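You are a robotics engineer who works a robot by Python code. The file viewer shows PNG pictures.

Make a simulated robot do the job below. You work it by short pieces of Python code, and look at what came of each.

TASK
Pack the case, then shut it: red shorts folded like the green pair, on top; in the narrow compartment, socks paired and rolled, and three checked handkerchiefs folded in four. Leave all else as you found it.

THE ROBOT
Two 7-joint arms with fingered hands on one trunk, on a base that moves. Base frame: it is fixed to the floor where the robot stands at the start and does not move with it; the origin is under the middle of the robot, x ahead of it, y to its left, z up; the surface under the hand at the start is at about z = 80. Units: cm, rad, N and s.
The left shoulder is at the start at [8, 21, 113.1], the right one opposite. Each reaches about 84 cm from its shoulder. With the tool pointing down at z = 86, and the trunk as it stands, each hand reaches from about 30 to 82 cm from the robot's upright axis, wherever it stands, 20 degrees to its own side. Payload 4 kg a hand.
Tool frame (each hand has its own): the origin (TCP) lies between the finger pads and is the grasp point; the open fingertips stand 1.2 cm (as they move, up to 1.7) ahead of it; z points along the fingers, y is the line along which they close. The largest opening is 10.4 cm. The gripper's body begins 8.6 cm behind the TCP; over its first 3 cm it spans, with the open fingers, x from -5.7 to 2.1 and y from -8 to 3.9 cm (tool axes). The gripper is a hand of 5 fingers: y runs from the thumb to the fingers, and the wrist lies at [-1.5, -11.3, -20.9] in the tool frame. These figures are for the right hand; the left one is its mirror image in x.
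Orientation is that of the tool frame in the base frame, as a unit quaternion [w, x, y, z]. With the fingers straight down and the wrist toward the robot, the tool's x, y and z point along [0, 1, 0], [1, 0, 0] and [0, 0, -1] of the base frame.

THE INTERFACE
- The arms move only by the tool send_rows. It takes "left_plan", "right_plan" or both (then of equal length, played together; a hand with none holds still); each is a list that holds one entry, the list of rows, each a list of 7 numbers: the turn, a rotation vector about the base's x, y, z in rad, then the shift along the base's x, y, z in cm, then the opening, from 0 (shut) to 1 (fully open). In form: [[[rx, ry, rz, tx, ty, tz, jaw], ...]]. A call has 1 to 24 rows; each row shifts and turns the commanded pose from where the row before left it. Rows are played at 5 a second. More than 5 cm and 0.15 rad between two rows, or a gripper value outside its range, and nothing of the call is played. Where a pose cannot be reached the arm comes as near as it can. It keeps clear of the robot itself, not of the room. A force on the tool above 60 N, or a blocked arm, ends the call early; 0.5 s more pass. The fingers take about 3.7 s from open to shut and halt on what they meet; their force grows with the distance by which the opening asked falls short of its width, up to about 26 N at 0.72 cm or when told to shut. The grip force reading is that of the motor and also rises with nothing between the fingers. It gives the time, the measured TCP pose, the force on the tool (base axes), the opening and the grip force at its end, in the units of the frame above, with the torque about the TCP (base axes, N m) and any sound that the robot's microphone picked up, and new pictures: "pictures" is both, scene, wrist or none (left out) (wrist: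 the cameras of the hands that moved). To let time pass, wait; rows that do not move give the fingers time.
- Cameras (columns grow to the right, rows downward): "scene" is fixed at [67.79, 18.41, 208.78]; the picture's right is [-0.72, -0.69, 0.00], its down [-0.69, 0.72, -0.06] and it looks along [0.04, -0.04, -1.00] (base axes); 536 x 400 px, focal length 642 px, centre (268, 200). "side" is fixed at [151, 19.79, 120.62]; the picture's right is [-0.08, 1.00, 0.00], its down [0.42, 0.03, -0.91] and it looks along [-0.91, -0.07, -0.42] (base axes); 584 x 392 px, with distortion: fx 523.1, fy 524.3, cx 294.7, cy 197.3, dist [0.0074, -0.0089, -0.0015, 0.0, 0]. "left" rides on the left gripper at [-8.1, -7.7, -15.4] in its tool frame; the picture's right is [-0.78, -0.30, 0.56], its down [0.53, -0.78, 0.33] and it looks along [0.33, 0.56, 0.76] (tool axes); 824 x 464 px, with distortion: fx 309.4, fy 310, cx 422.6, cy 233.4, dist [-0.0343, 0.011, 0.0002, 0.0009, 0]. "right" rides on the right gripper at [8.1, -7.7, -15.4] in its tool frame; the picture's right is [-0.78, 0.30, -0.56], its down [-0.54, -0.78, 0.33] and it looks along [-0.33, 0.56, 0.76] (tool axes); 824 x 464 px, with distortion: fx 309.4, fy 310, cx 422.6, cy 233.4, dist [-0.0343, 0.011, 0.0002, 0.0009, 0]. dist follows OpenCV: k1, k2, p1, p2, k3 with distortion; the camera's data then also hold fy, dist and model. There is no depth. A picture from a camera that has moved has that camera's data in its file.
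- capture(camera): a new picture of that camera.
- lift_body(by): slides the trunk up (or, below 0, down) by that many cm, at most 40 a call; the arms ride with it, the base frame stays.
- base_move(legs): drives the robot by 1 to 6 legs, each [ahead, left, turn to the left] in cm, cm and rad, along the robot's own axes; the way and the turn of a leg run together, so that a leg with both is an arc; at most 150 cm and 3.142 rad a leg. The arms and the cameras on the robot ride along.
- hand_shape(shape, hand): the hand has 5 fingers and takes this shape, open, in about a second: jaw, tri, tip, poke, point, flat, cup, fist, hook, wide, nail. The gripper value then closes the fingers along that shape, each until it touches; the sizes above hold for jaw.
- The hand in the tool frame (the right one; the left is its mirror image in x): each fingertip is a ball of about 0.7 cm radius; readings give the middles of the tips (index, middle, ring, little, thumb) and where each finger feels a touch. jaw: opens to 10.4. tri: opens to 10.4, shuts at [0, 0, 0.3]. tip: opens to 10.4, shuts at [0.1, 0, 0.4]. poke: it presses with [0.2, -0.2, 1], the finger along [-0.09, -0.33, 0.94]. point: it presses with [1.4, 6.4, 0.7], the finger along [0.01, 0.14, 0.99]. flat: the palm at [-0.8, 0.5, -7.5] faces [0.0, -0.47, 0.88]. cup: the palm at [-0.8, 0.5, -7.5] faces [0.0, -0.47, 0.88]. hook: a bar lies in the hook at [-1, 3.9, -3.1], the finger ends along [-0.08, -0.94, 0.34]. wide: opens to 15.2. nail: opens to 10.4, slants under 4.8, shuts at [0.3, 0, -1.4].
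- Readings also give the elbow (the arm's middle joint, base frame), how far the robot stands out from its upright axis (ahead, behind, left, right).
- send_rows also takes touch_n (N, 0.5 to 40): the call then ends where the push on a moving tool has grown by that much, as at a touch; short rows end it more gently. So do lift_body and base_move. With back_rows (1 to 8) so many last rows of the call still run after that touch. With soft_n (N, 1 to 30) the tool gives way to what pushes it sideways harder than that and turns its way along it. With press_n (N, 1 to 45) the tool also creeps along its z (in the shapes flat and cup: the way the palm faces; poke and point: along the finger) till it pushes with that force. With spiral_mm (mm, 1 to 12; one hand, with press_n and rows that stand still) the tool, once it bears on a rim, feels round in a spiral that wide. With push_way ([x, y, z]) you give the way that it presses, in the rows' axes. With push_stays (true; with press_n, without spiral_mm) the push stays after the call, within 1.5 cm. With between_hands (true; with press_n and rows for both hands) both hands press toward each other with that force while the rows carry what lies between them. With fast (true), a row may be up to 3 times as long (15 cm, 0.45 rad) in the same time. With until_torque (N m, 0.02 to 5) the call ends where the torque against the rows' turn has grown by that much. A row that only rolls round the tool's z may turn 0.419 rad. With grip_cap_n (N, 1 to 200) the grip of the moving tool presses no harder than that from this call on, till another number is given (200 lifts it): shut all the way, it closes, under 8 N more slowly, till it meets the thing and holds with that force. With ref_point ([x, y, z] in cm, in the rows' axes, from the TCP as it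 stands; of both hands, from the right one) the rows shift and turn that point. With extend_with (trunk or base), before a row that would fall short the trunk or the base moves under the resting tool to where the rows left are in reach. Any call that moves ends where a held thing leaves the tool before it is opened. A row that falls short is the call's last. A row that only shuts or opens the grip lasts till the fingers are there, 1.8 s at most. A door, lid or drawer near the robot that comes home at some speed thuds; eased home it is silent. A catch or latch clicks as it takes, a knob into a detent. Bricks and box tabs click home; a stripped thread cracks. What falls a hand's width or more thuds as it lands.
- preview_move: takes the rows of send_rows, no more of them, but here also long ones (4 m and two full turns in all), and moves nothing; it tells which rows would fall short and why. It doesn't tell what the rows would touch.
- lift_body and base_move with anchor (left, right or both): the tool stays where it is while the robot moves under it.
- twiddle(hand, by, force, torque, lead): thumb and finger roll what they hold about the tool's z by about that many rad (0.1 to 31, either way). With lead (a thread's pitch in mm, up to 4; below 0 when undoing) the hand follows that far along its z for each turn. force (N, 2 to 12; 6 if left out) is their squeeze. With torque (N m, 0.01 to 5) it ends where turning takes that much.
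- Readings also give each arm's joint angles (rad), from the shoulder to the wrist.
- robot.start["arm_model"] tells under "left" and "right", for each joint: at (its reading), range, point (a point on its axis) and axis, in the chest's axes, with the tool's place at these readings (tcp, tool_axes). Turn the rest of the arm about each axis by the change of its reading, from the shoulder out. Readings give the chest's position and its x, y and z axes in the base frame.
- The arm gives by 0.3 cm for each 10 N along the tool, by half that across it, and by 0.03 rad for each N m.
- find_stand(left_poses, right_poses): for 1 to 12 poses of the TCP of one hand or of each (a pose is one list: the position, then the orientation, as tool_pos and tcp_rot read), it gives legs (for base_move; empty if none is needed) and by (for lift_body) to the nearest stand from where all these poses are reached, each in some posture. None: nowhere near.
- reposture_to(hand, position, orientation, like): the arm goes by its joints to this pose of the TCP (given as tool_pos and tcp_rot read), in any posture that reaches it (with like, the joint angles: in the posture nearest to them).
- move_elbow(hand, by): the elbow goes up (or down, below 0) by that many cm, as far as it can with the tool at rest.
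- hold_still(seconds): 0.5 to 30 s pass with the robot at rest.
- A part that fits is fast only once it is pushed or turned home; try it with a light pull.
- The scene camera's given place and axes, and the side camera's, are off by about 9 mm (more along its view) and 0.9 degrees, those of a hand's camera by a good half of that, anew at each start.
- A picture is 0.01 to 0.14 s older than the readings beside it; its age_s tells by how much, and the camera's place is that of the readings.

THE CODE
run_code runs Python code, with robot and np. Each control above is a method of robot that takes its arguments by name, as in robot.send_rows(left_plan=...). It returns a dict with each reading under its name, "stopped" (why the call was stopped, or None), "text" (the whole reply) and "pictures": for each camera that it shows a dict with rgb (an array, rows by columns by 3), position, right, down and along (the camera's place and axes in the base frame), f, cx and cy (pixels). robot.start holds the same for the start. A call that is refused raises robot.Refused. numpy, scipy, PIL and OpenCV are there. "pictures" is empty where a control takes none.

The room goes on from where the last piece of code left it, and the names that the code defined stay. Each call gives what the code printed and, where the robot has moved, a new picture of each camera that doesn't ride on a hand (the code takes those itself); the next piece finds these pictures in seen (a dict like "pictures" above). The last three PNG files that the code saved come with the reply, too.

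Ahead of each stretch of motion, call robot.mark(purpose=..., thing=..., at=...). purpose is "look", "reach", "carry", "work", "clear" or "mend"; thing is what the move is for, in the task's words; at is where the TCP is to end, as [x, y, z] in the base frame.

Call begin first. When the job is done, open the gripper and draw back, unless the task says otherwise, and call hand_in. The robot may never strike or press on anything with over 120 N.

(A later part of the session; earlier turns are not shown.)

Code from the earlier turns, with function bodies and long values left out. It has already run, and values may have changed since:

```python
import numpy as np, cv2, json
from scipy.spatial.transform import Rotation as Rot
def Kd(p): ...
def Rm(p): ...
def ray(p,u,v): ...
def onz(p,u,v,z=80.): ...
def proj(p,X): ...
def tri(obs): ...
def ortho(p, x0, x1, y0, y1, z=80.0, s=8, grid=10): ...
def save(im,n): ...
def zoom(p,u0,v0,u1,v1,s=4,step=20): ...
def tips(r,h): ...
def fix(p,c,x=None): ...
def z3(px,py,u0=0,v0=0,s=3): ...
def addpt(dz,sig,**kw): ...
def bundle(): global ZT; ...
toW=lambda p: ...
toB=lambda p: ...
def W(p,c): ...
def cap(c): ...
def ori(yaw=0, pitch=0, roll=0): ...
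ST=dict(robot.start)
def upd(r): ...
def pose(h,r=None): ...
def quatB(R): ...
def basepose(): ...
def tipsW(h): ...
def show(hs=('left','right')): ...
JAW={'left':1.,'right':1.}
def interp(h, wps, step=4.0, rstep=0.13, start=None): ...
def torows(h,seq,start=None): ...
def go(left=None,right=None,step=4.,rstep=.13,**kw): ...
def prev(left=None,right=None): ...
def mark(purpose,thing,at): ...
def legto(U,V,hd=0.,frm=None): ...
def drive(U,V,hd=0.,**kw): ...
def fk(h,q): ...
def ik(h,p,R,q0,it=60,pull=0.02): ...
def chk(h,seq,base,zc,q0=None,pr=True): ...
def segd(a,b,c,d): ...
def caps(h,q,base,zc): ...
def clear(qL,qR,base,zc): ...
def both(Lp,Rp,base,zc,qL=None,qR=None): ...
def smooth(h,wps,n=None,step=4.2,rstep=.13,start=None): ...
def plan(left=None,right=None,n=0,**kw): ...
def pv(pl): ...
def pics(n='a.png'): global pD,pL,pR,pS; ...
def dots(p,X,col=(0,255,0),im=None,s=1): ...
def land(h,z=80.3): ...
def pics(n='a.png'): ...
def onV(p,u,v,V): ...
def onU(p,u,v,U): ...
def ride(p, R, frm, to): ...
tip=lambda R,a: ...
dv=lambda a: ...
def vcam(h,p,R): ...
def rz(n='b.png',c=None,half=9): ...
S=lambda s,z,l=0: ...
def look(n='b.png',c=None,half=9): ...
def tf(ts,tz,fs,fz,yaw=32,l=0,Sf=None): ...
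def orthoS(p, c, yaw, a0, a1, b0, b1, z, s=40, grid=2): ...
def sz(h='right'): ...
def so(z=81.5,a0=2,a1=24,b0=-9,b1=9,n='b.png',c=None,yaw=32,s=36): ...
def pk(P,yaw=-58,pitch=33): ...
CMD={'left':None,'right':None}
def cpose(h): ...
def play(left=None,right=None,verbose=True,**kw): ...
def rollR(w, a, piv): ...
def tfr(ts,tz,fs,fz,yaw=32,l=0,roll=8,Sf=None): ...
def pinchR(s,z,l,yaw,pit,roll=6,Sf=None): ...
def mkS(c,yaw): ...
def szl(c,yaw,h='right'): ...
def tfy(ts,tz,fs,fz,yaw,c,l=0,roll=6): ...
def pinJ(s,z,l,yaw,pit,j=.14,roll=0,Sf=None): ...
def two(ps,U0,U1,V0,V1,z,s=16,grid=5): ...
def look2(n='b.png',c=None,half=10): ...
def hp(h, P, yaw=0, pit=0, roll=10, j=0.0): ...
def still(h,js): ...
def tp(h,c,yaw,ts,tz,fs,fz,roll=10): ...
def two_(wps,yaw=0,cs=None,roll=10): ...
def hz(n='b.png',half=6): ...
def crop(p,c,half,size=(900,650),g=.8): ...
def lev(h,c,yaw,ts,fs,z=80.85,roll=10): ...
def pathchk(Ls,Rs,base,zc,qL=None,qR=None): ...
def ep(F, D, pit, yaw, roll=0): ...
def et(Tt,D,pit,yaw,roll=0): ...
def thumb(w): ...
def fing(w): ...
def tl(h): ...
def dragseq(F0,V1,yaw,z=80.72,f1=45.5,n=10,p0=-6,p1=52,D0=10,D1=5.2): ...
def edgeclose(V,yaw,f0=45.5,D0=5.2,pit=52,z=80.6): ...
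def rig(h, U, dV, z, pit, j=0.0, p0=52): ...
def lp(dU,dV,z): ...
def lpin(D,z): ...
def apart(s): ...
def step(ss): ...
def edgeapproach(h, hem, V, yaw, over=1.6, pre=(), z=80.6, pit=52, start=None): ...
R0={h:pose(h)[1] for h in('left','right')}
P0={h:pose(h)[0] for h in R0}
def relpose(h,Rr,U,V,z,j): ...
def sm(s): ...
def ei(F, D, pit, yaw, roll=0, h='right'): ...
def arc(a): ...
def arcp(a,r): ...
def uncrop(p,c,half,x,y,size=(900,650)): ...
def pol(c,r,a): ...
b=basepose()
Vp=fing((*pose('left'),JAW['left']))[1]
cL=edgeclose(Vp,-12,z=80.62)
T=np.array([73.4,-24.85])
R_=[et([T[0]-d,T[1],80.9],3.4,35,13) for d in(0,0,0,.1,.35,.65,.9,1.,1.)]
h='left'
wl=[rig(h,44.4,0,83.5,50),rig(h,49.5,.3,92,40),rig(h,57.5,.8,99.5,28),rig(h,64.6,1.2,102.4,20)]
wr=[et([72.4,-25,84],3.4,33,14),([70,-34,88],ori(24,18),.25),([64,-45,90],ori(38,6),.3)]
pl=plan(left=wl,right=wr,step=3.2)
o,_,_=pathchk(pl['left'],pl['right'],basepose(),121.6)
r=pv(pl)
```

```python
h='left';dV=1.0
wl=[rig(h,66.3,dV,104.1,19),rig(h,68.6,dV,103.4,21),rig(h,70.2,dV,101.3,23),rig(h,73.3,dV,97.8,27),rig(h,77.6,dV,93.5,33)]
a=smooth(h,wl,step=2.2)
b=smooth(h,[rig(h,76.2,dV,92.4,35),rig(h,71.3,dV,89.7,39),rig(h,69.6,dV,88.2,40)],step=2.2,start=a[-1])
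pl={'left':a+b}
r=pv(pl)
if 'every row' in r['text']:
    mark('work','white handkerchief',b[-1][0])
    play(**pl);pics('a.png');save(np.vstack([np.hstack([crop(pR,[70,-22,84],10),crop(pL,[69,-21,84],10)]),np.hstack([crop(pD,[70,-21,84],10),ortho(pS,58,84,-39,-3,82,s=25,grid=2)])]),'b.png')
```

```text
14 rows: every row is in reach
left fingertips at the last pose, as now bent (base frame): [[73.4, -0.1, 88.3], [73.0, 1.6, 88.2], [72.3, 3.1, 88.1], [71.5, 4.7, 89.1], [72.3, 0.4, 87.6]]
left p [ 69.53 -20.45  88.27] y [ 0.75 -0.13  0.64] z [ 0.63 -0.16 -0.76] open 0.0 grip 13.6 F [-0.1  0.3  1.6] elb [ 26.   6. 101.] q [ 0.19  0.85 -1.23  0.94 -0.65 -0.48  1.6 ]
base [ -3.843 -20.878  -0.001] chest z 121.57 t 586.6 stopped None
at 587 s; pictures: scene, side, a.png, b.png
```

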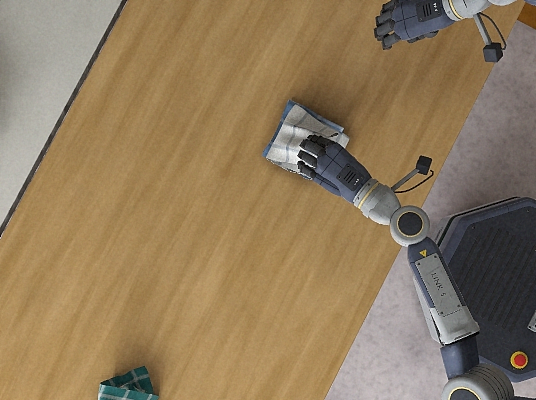

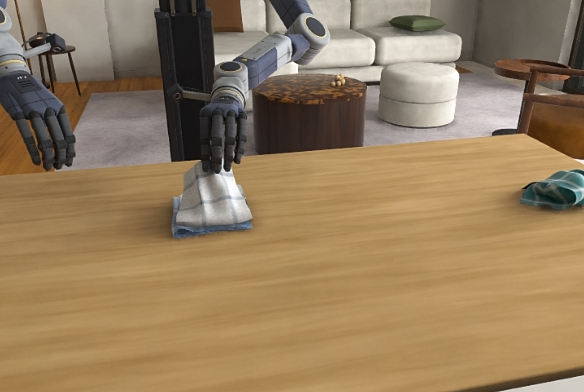

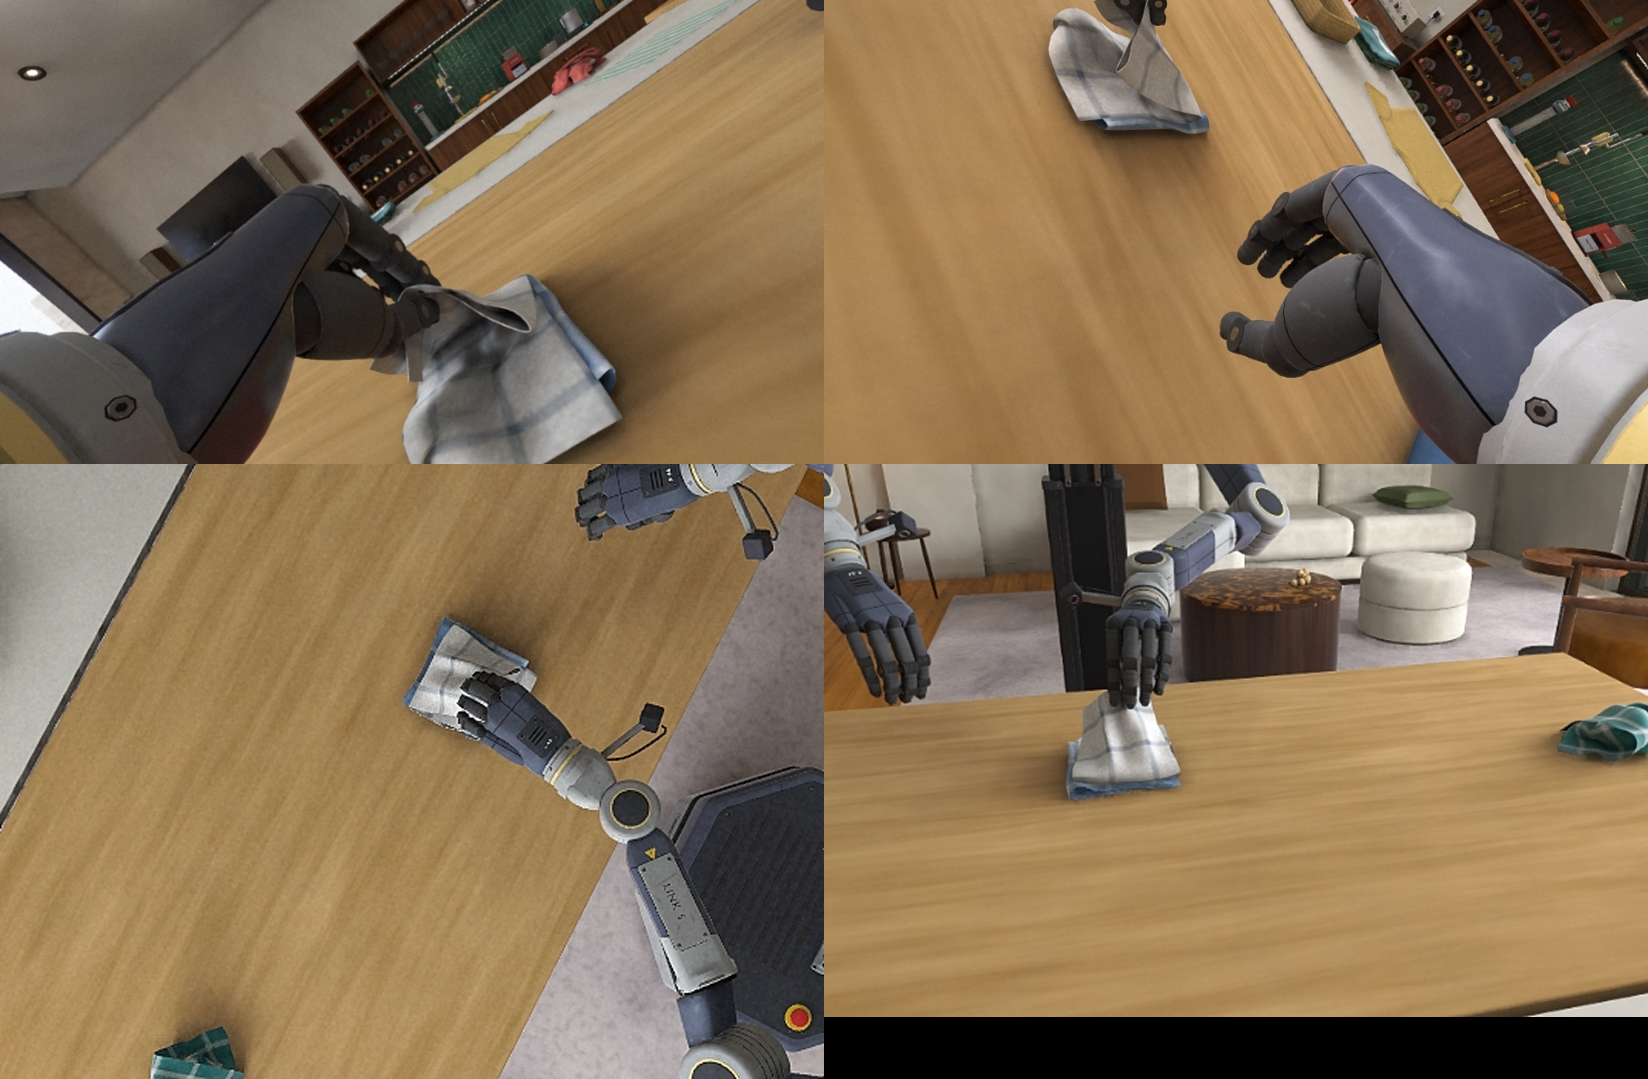

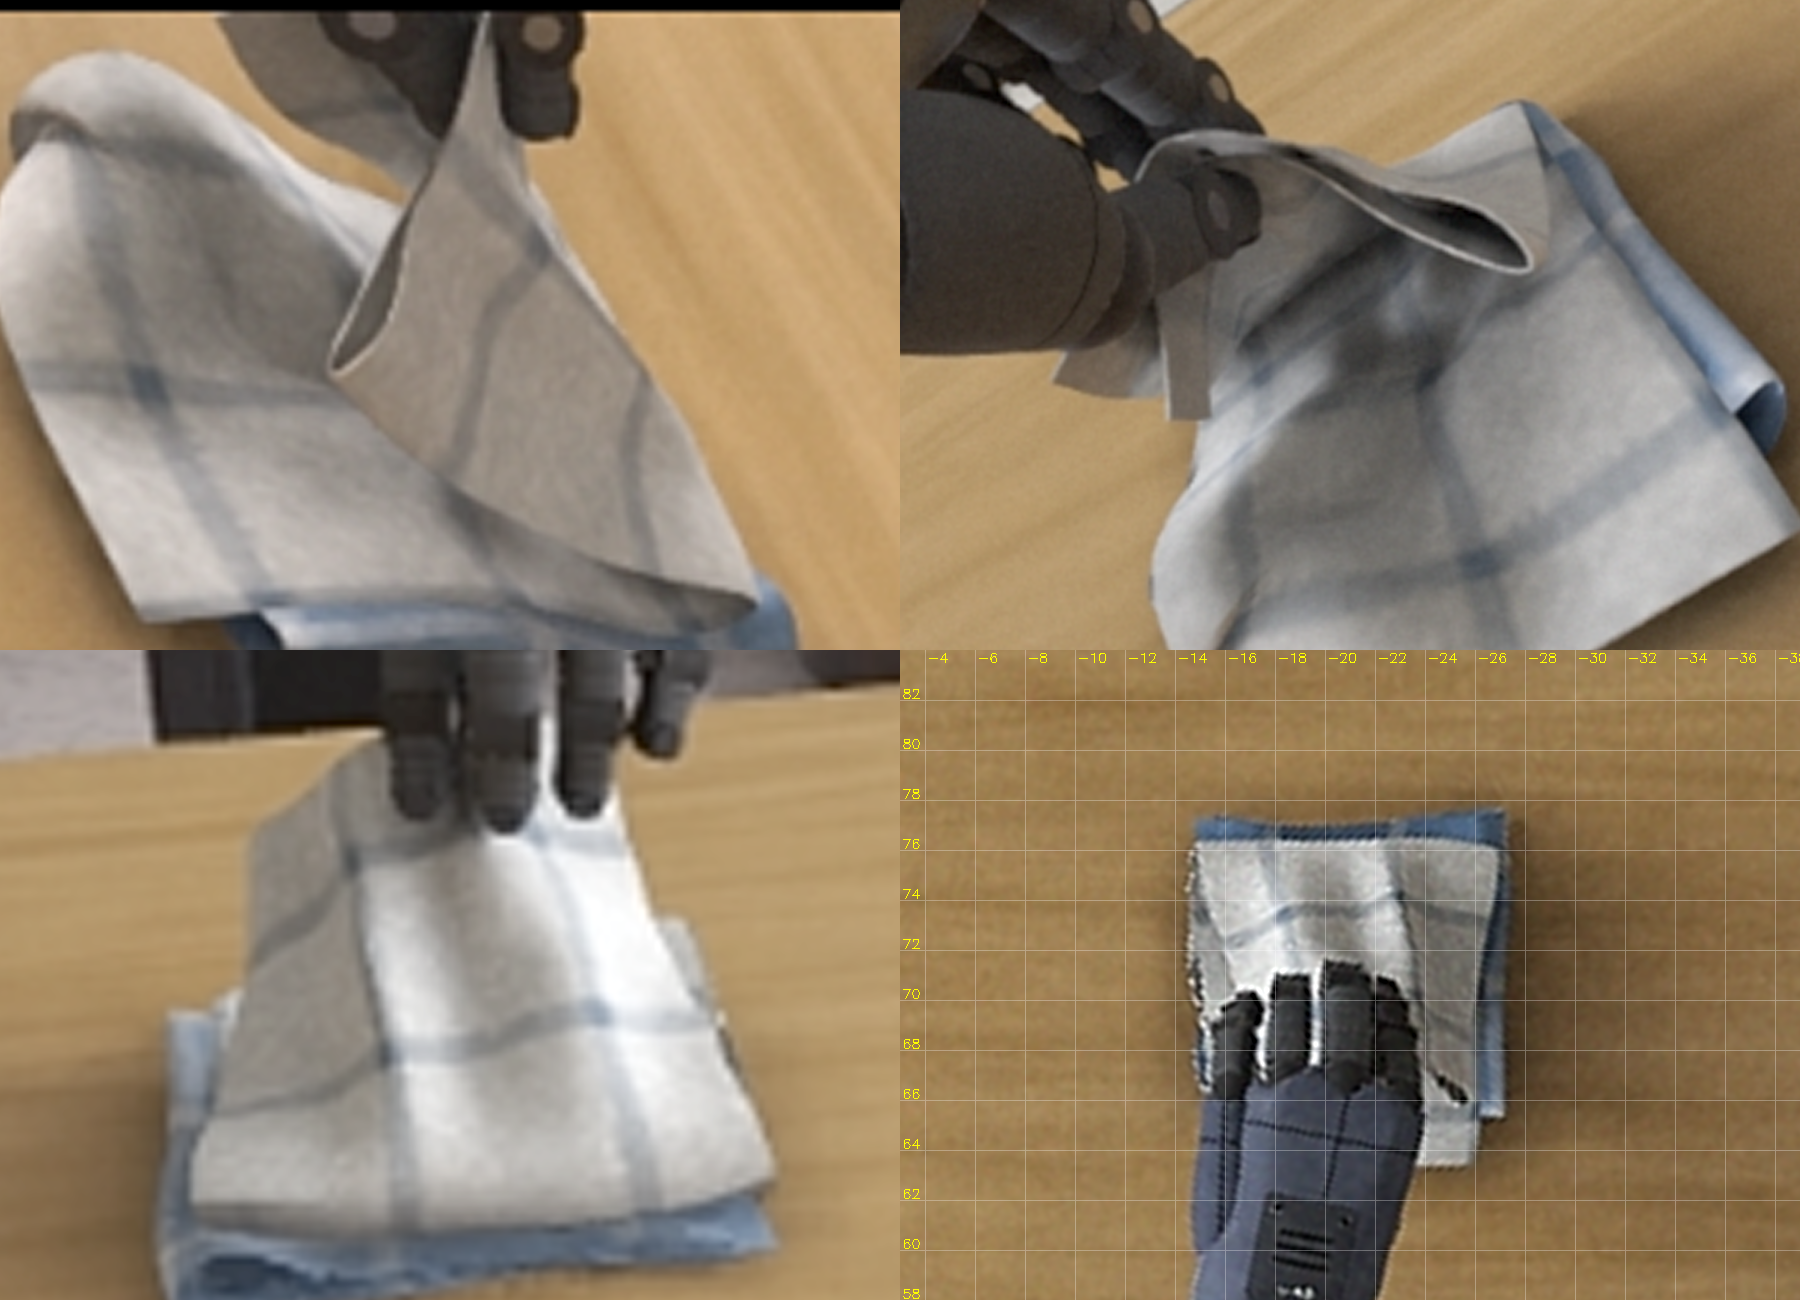

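```python
cR_=[70,-22,84];cL_=[69,-21,84]
print('lower right corner',tri([uncrop(pR,cR_,10,142,620),uncrop(pL,cL_,10,900,532)]))
print('top right corner',tri([uncrop(pR,cR_,10,331,376),uncrop(pL,cL_,10,630,270)]))
print('fold right',tri([uncrop(pR,cR_,10,755,603),uncrop(pL,cL_,10,622,103)]))
print('blue near right',tri([uncrop(pR,cR_,10,262,655),uncrop(pL,cL_,10,884,420)]))
print(tipsW('left').round(2))
save(np.hstack([crop(pL,[66,-17,84],8),crop(pR,[66,-17,84],8)]),'b.png')
```

```text
lower right corner (array([ 63.58177378, -25.94705964,  80.6138188 ]), [array([-0.3,  0.2]), array([-0.6, -0.6])])
top right corner (array([ 66.09848019, -24.80032763,  85.16012073]), [array([-0.1,  0.1]), array([-0.2, -0.2])])
fold right (array([ 75.83050639, -26.84846301,  82.17549285]), [array([ 0.1, -0.1]), array([0.1, 0.1])])
blue near right (array([ 65.25687889, -26.84196721,  80.73090131]), [array([-0.6,  0.4]), array([-1.2, -1. ])])
[[ 70.14 -21.25  88.24]
 [ 70.24 -19.54  88.16]
 [ 69.98 -17.76  88.17]
 [ 69.75 -16.08  89.18]
 [ 69.25 -20.4   87.68]]
at 587 s; pictures: b.png
```

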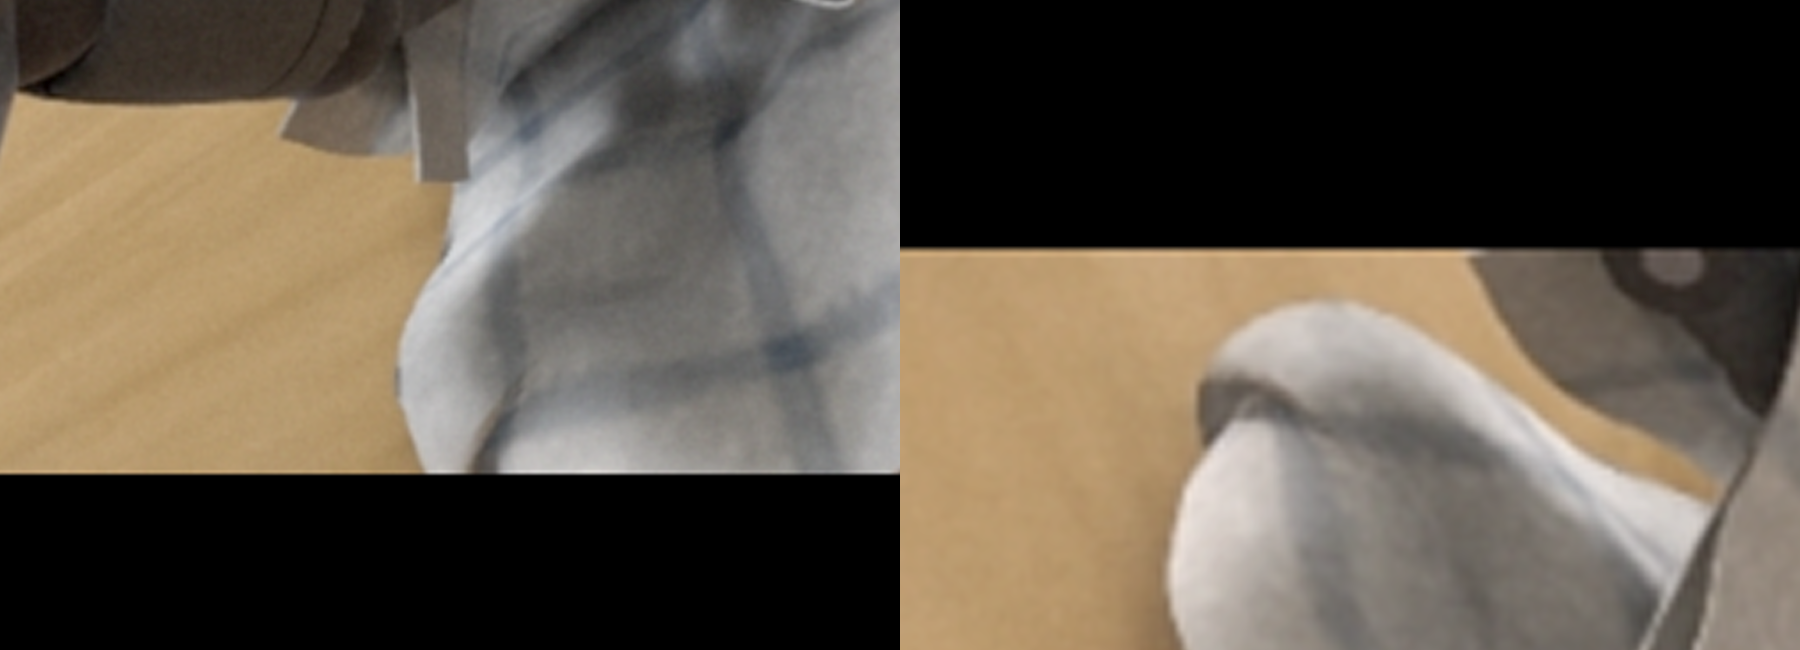

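```python
h='left';dV=1.3
a=smooth(h,[rig(h,67.4,dV,86.4,41),rig(h,66.0,dV,84.0,38)],step=1.5)
T=thumb(a[-1]);print(T,fing(a[-1]))
rel=[]
for i in range(1,9):
    j=.05*i;D=j*10.4;p=38-1.8*i
    w=rig(h,66,dV,84,p,j);t=thumb(w)
    tgt=T+np.array([-.95*D,.12*D,-.15*min(i,2)/2])
    rel.append((w[0]+tgt-t,w[1],j))
print([fing(w).round(1).tolist() for w in rel])
up=smooth(h,[(rel[-1][0]+[-1.2,1,3],rel[-1][1],.4),([60,-6,90],ori(-28,12),.3)],start=rel[-1])
pl={'left':a+rel+up};r=pv(pl)
if 'every row' in r['text']:
    mark('work','white handkerchief',a[-1][0]);play(left=a,verbose=False)
    mark('clear','white handkerchief',up[-1][0]);play(left=rel+up)
    pics('a.png');save(np.vstack([np.hstack([crop(pR,[69,-21,82],10),crop(pL,[69,-21,82],10)]),np.hstack([crop(pD,[70,-21,83],10),ortho(pS,58,84,-39,-3,82,s=25,grid=2)])]),'b.png')
```

```text
[ 65.63543578 -20.1948307   83.29270317] [ 66.80250007 -20.38456433  84.13493953]
[[66.7, -20.4, 84.3], [66.7, -20.4, 84.5], [66.7, -20.4, 84.7], [66.7, -20.4, 84.9], [66.7, -20.4, 85.1], [66.7, -20.4, 85.2], [66.7, -20.4, 85.3], [66.8, -20.4, 85.4]]
17 rows: every row is in reach
left fingertips at the last pose, as now bent (base frame): [[59.8, 10.8, 89.6], [59.9, 12.5, 89.7], [59.8, 14.2, 90.0], [60.0, 15.8, 91.2], [58.7, 11.6, 89.5]]
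left p [60.13 -5.96 89.98] y [ 0.87 -0.45  0.21] z [ 0.19 -0.1  -0.98] open 3.24 grip 0.1 F [-0.2  1.3  1.2] elb [ 25.  22. 115.] q [ 0.75  1.36 -1.8   1.35  1.14 -0.47  0.34]
base [ -3.843 -20.878  -0.001] chest z 121.46 t 591.8 stopped None
at 592 s; pictures: scene, side, a.png, b.png
```

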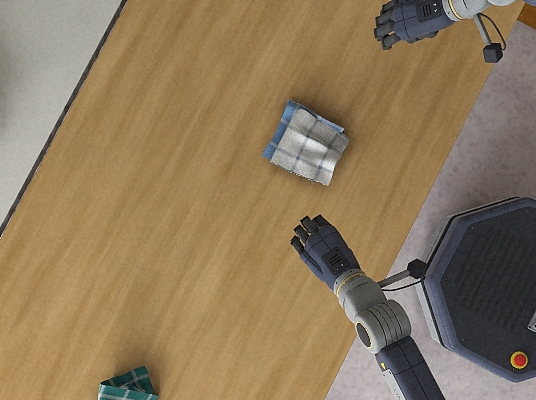

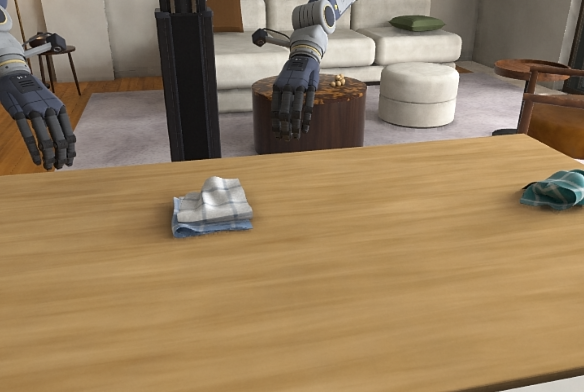

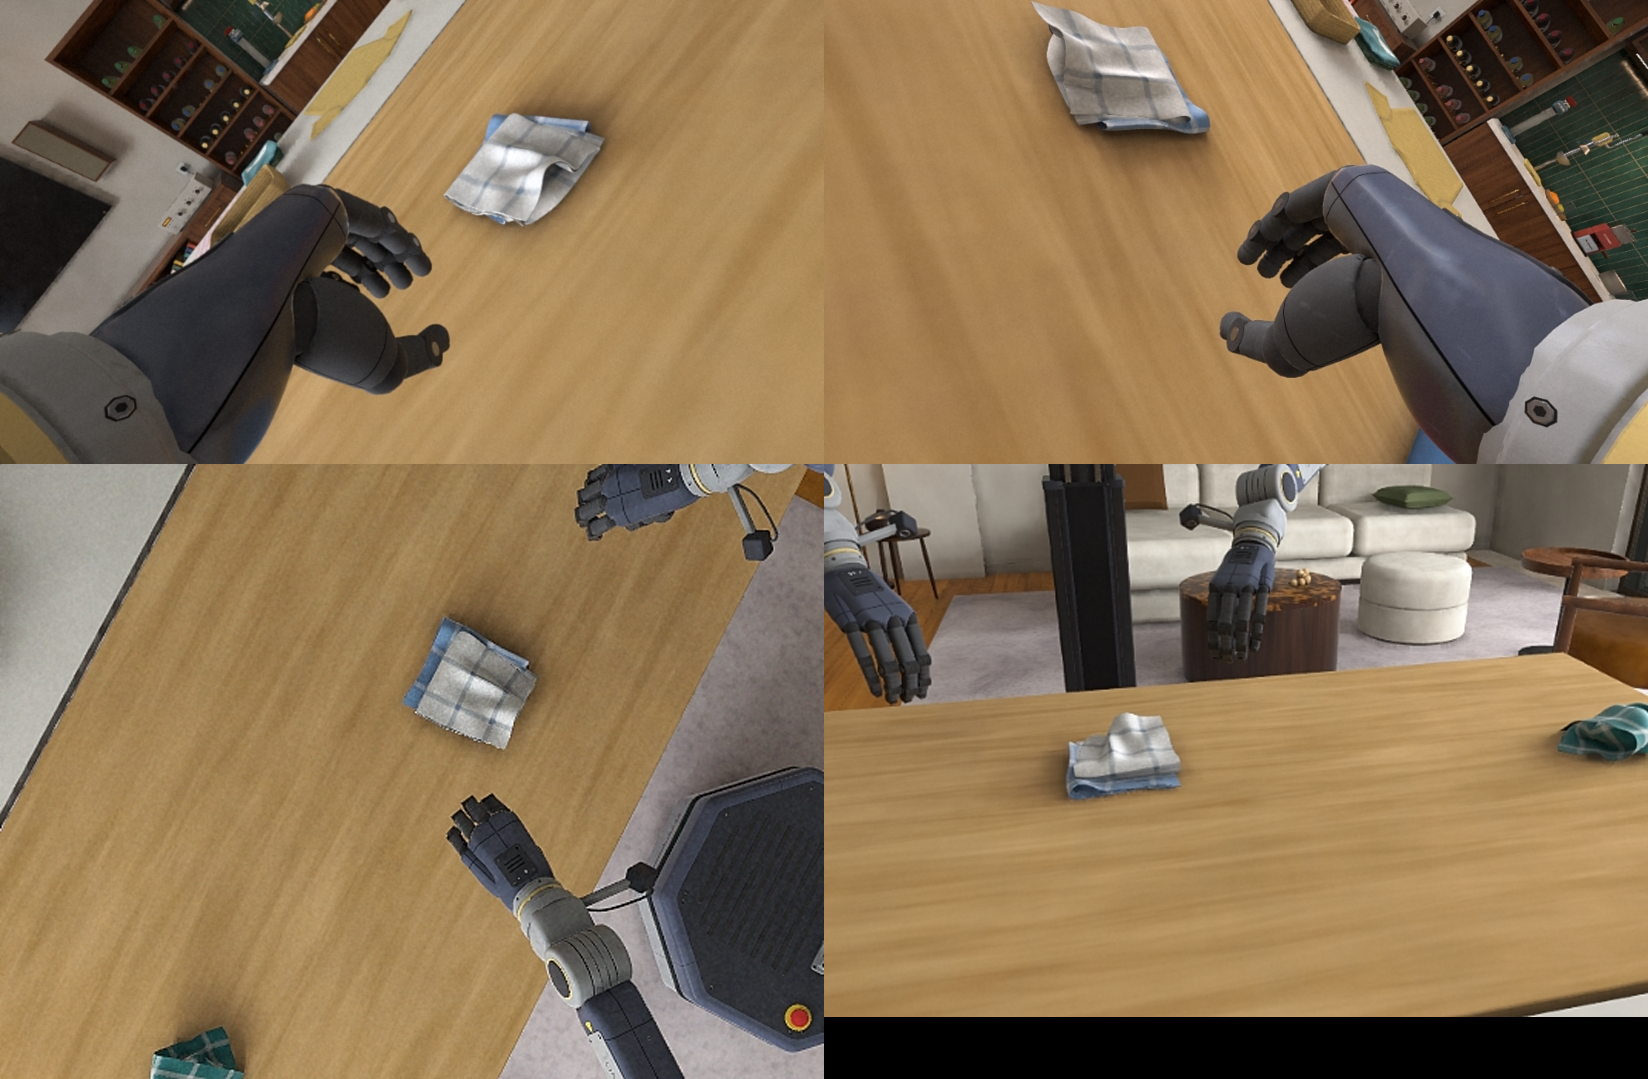

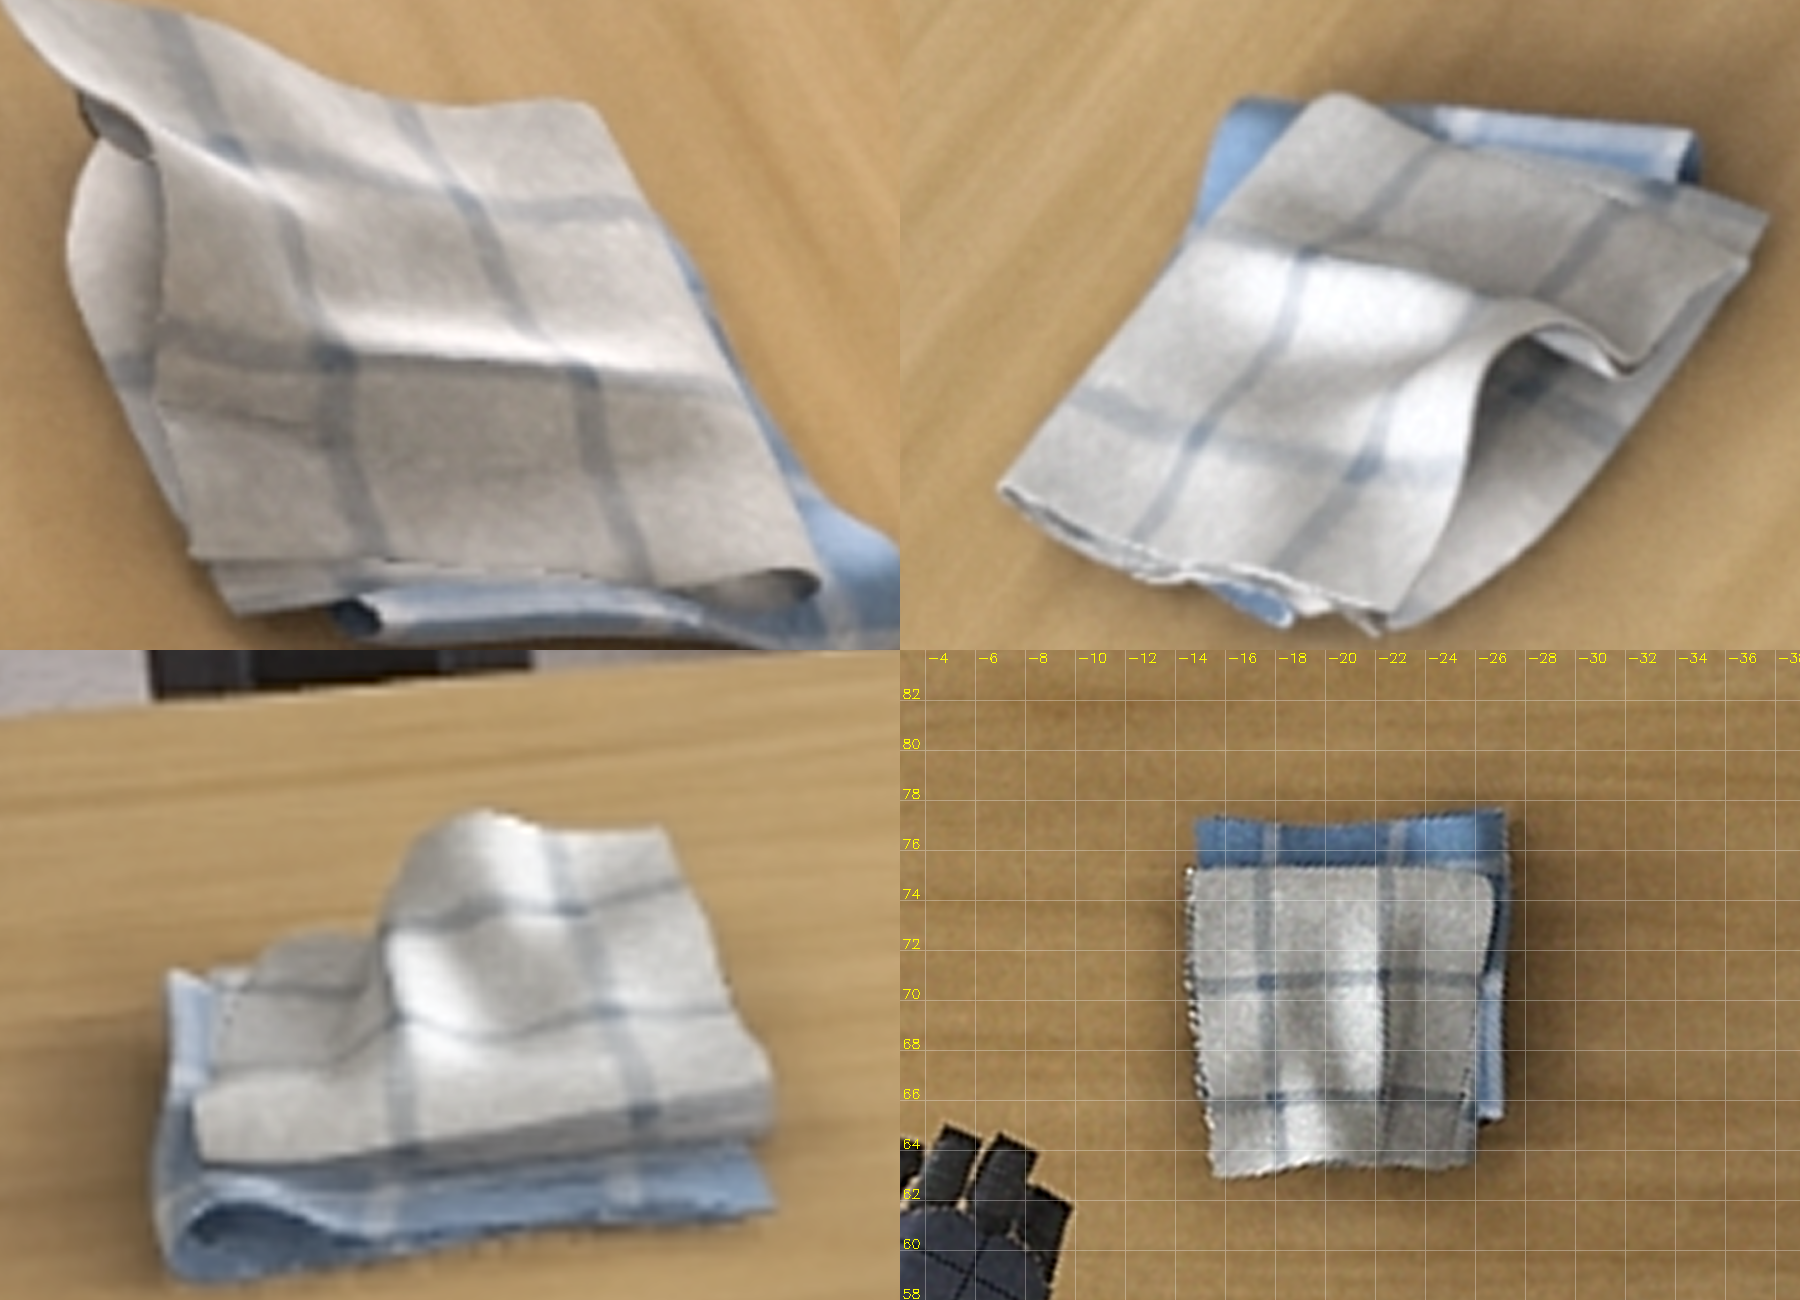

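```python
save(np.vstack([np.hstack([crop(pL,[66,-17,82.5],5),crop(pR,[65,-18,83],6)]),np.hstack([crop(pD,[66,-17,83],6),crop(pS,[68,-19,83],8)])]),'b.png')
cR_=[69,-21,82];cL_=[69,-21,82]
print('top right corner',tri([uncrop(pR,cR_,10,190,555),uncrop(pL,cL_,10,848,262)]))
print('low right corner',tri([uncrop(pR,cR_,10,237,612),uncrop(pL,cL_,10,868,214)]))
print('top left corner',tri([uncrop(pL,cL_,10,492,612),uncrop(pD,[70,-21,83],10,662,178)]))
print('hump',tri([uncrop(pL,cL_,10,620,322),uncrop(pD,[70,-21,83],10,480,162)]))
print(pL['position'],pR['position'])
```

```text
top right corner (array([ 63.15728139, -25.06358871,  80.53636362]), [array([-0.3,  0.1]), array([-0.3, -0.1])])
low right corner (array([ 63.47297261, -26.19112732,  80.50909036]), [array([-0.5,  0.2]), array([-0.5, -0.2])])
top left corner (array([ 62.95338476, -15.40696429,  82.99643627]), [array([ 0.5, -0.7]), array([0.4, 0.1])])
hump (array([ 63.44876872, -20.0958214 ,  84.22079646]), [array([-2.7,  4.4]), array([-2.1, -0.8])])
[ 47.06550878  -8.6466975  103.4775129 ] [ 52.12691262 -44.21465788 103.75502464]
at 592 s; pictures: b.png
```

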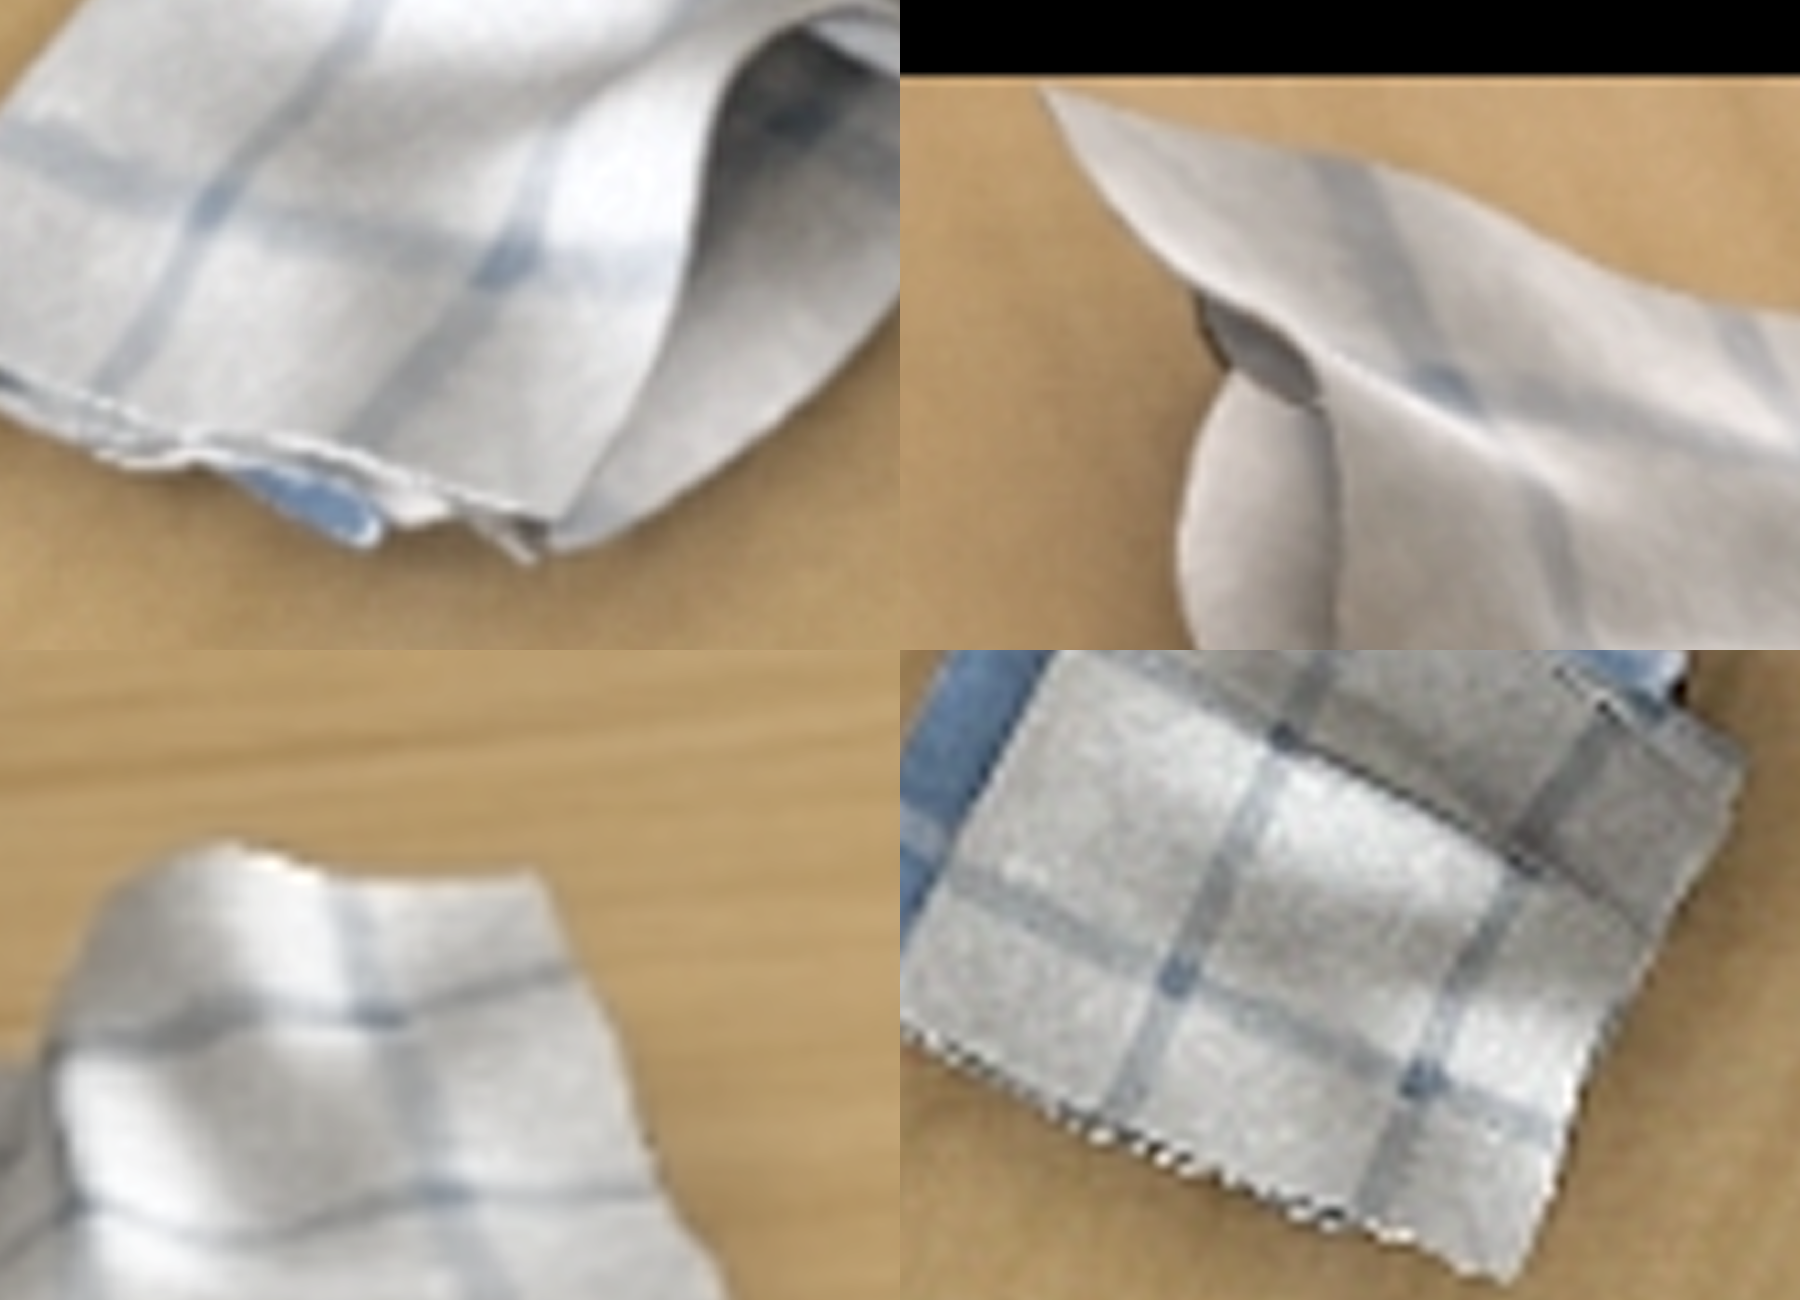

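```python
def campos(h,w):
    p,R=w[:2];sx=1 if h=='right' else -1
    return p+R.apply([8.1*sx,-7.7,-15.4]),R
def camuv(h,w,X):
    c,R=campos(h,w);sx=1 if h=='right' else -1
    M=np.array([[-.78,.30*sx,-.56*sx],[-.54*sx,-.78,.33],[-.33*sx,.56,.76]])
    d=M@R.inv().apply(np.array(X,float)-c);return (np.array([422.6,233.4])+309.4*d[:2]/d[2]).round(0),c.round(1),d[2].round(1)
for w in [(np.array([46,0,88.]),ori(-45,25)),(np.array([50,0,86.]),ori(-40,35)),(np.array([52,-1,86.]),ori(-50,35))]:
    print(camuv('left',w,[42.5,-20,79]))
zp=81.0;F0=[68.,-20.6];yaw=12
dR=dragseq(F0,-20.6,yaw,z=zp,n=14,D1=6.2)
# keep the thumb above the table until it is past the edge
dR=[]
for i in range(1,17):
    s=i/16;u=.35*sm(s)+.65*(1-(1-s)**1.7);f=F0[0]+(45.5-F0[0])*u
    k=np.clip((53.5-f)/(53.5-45.5),0,1)**1.3
    pit=-6+58*np.clip((i-8)/8,0,1);D=10-3.8*np.clip((i-9)/7,0,1)
    dR.append(ep([f,-20.6,zp],D,pit,yaw))
print([(fing(w)[0].round(1),thumb(w)[[0,2]].round(1).tolist()) for w in dR])
wr=[([64,-32,90],ori(24,0),.6),ep([67.8,-19.8,86.2],10,-6,12),ep([68,-20.1,83.5],10,-6,12)]
wl=[([52,0,87],ori(-48,33),.3)]
pl=plan(left=wl,right=wr)
R_=pl['right']+[ep([68,v,z],10,-6,12) for v,z in((-20.4,82.3),(-20.6,81.5),(-20.6,zp))]
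n0=len(R_);R_+=dR;L=pl['left']+[pl['left'][-1]]*(len(R_)-len(pl['left']))
o,_,_=pathchk(L,R_,basepose(),121.5);print(o[:,[3,4,6]].T)
r=pv({'left':L,'right':R_})
```

```text
(array([632., 159.]), array([30.7,  3.8, 98.7]), np.float64(26.9))
(array([734., 149.]), array([33.2,  3.5, 94.2]), np.float64(20.5))
(array([708., 151.]), array([36.1,  5.4, 94.2]), np.float64(21.9))
[(np.float64(66.4), [56.7, 82.1]), (np.float64(64.7), [55.0, 82.1]), (np.float64(62.9), [53.2, 82.1]), (np.float64(61.1), [51.4, 82.1]), (np.float64(59.3), [49.6, 82.1]), (np.float64(57.5), [47.7, 82.1]), (np.float64(55.7), [46.0, 82.1]), (np.float64(53.9), [44.2, 82.1]), (np.float64(52.3), [42.5, 80.9]), (np.float64(50.8), [41.6, 79.7]), (np.float64(49.4), [40.9, 78.6]), (np.float64(48.1), [40.6, 77.8]), (np.float64(47.1), [40.4, 77.1]), (np.float64(46.3), [40.6, 76.6]), (np.float64(45.7), [41.0, 76.3]), (np.float64(45.5), [41.7, 76.2])]
[[ 0.    0.    0.    0.22  0.74  1.31  1.99 11.62 11.17 10.92 11.07  7.38  3.52  1.76  1.74  1.74  1.75  1.76  1.78  1.86  0.    0.    0.    0.    0.    0.    0.  ]
 [ 0.44  0.21  0.1   0.02  0.02  0.02  0.02  0.02  0.02  0.02  0.02  0.02  0.02  0.02  0.02  0.02  0.02  0.02  0.02  0.02  0.84  0.93  0.76  0.54  0.42  0.36  0.35]
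 [28.8  26.36 24.02 21.96 19.44 17.12 16.57  8.84  8.81  8.8   8.61  9.96 12.29 17.09 16.65 16.32 16.12 16.04 16.07 16.28 15.52 15.97 16.36 16.67 16.88 16.98 16.93]]
27 rows: right hand would fall short: row 4, 5, 6, 7, 8, 9, 10, 11, 12, 13, 14, 15, 16, 17, 18, 19, 20, 21, 22, 23, 24 (row 4: joint 3, 7 at its end (1 is at the shoulder); short by 0.9 cm and 0.017 rad; another posture of the arm reaches the last pose; with extend_with the robot looks for a place from which the rows are in reach)
left fingertips at the last pose, as now bent (base frame): [[51.3, 13.3, 88.0], [52.2, 14.8, 88.0], [53.0, 16.3, 88.3], [53.3, 17.9, 89.4], [48.3, 15.9, 85.5]]
right fingertips at the last pose, as now bent (base frame): [[48.7, -6.4, 80.3], [49.6, -7.9, 80.3], [50.2, -9.5, 80.6], [50.1, -11.1, 81.5], [46.5, -8.3, 76.8]]
at 592 s; pictures: scene, side
```

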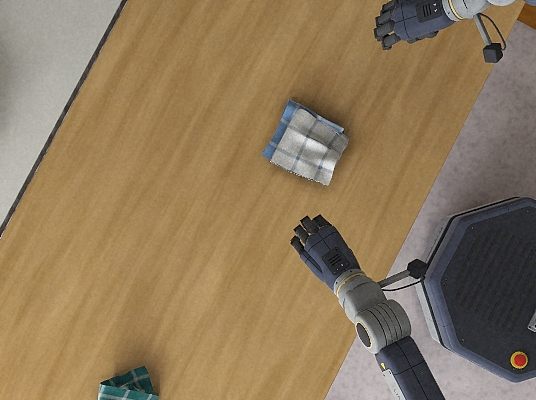

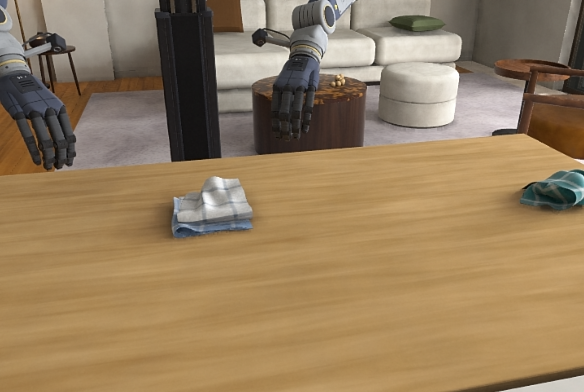

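```python
def jpath(h,w,like,pr=True):
    b=basepose();Rb=Rot.from_euler('z',b[2]);o=np.array([b[0],b[1],ST['chest position'][2]])
    q1,e,er,el,mg=ik(h,Rb.inv().apply(w[0]-o),(Rb.inv()*w[1]).as_matrix(),like)
    q0=np.array(ST[h+'_joint angles']);oth='left' if h=='right' else 'right'
    for s in np.linspace(0,1,7):
        q=q0+(q1-q0)*s;p,R,pts,_=fk(h,q)
        qs={h:q,oth:np.array(ST[oth+'_joint angles'])}
        if pr: print((Rb.apply(p)+o).round(1),R[:,2].round(2),'elb',(Rb.apply(pts[3])+o).round(0),'clear',round(clear(qs['left'],qs['right'],b,o[2]),1))
    print(q1.round(2),e,mg);return q1
wR=(np.array([63.2,-27,89.5]),ori(16,-2),.3)
q1=jpath('right',wR,[0.23,1.12,-1.2,0.87,0.87,-0.93,0.54])
wr=[ep([67.8,-19.9,86.2],10,-6,12),ep([68,-20.1,83.5],10,-6,12)]
R_=smooth('right',wr,start=wR,step=3)+[ep([68,v,z],10,-6,12) for v,z in((-20.4,82.3),(-20.6,81.5),(-20.6,zp))]
n0=len(R_);R_+=dR
L=smooth('left',wl,n=6);L+=[L[-1]]*(len(R_)-len(L))
o,_,_=pathchk(L,R_,basepose(),121.5,qR=q1);print(o[:,[3,4,6]].T)
```

```text
[ 63.2 -45.   89.6] [ 0.09  0.06 -0.99] elb [ 29. -57. 127.] clear 31.0
[ 68.8 -37.3  92.5] [ 0.34  0.13 -0.93] elb [ 30. -57. 124.] clear 25.0
[ 72.2 -32.9  95.2] [ 0.48  0.13 -0.87] elb [ 31. -56. 120.] clear 20.0
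[ 73.5 -30.9  96.2] [ 0.52  0.07 -0.85] elb [ 31. -55. 117.] clear 16.8
[ 72.4 -30.   94.9] [ 0.42  0.   -0.91] elb [ 31. -53. 114.] clear 14.6
[ 68.8 -28.9  92.2] [ 0.23 -0.03 -0.97] elb [ 31. -52. 111.] clear 12.6
[ 63.2 -27.   89.5] [-0.03 -0.01 -1.  ] elb [ 30. -50. 108.] clear 10.5
[ 0.23  1.15 -1.17  0.94  0.79 -1.05  0.38] 4.4806818719782766e-14 0.9050796686796158
[[ 0.    0.    0.    0.    0.    0.    0.    0.    0.    0.    0.    0.    0.    0.    0.    0.    0.    0.    0.    0.    0.    0.    0.  ]
 [ 0.83  0.74  0.67  0.61  0.59  0.58  0.56  0.69  0.8   0.9   0.86  0.83  0.79  0.76  0.73  0.8   0.92  0.93  0.92  0.95  0.74  0.6   0.66]
 [10.4   9.23  9.14  9.76 11.11 12.49 12.27 11.99 11.83 11.84 12.02 12.38 12.9  13.56 14.32 15.08 15.52 15.97 16.36 16.67 16.88 16.98 16.93]]
at 592 s; pictures: none, as the robot has not moved
```

```python
mark('reach','blue and white handkerchiefs',R_[n0-1][0])
r=upd(robot.reposture_to(hand='right',position=[float(v) for v in toB(wR[0])],orientation=quatB(wR[1]),like=[float(v) for v in q1]));CMD['right']=None;show(['right'])
Fz0=ST['right_wrist_force'][2]
R_=smooth('right',wr,step=3)+[ep([68,v,z],10,-6,12) for v,z in((-20.4,82.3),(-20.6,81.5),(-20.6,zp))]
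L=smooth('left',wl,n=len(R_))
r=pv({'left':L+[L[-1]]*16,'right':R_+dR})
if 'every row' in r['text']:
    play(left=L,right=R_)
    print(tipsW('right').round(2))
    Fz=ST['right_wrist_force'][2];print(Fz0,Fz)
    if 2<Fz<10:
        mark('carry','blue and white handkerchiefs',dR[-1][0])
        play(right=dR)
    pics('a.png');save(np.hstack([ortho(pS,36,72,-36,-6,81,s=20,grid=2),crop(pL,[44,-20,79.5],10,(1000,720))]),'b.png')
```

```text
right p [ 63.25 -27.01  89.54] y [ 0.96  0.28 -0.03] z [-0.03 -0.01 -1.  ] open 3.14 grip 0.0 F [ 0.4  1.8 -0.5] elb [ 30. -50. 108.] q [ 0.25  1.13 -1.17  1.    0.75 -1.06  0.41]
base [ -3.843 -20.878  -0.001] chest z 121.62 t 595.2 stopped None
23 rows: every row is in reach
left fingertips at the last pose, as now bent (base frame): [[51.3, 13.3, 87.9], [52.2, 14.8, 87.9], [52.9, 16.3, 88.2], [53.2, 17.9, 89.4], [48.3, 15.8, 85.5]]
right fingertips at the last pose, as now bent (base frame): [[48.7, -6.4, 80.2], [49.5, -7.9, 80.2], [50.1, -9.5, 80.6], [50.1, -11.1, 81.5], [46.5, -8.3, 76.8]]
left p [51.92  0.07 86.97] y [ 0.56 -0.62  0.55] z [ 0.37 -0.41 -0.84] open 3.24 grip 0.0 F [1.4 0.  0.6] elb [  9.  21. 100.] q [ 1.26  0.82 -1.53  1.34  2.02 -0.73 -1.38]
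right p [ 63.2  -21.58  82.  ] y [ 0.97  0.21 -0.1 ] z [-0.1  -0.02 -0.99] open 8.52 grip 0.2 F [-1.4  0.7 -0.1] elb [ 31. -44. 107.] q [-0.01  1.1  -1.18  0.66  0.73 -0.93  0.51]
base [ -3.843 -20.878  -0.001] chest z 121.56 t 597.2 stopped None
[[ 67.93 -19.91  81.16]
 [ 68.2  -21.65  81.14]
 [ 68.6  -23.22  81.29]
 [ 69.22 -24.65  83.05]
 [ 58.18 -22.73  82.17]]
-0.5 -0.1
at 597 s; pictures: scene, side, a.png, b.png
```

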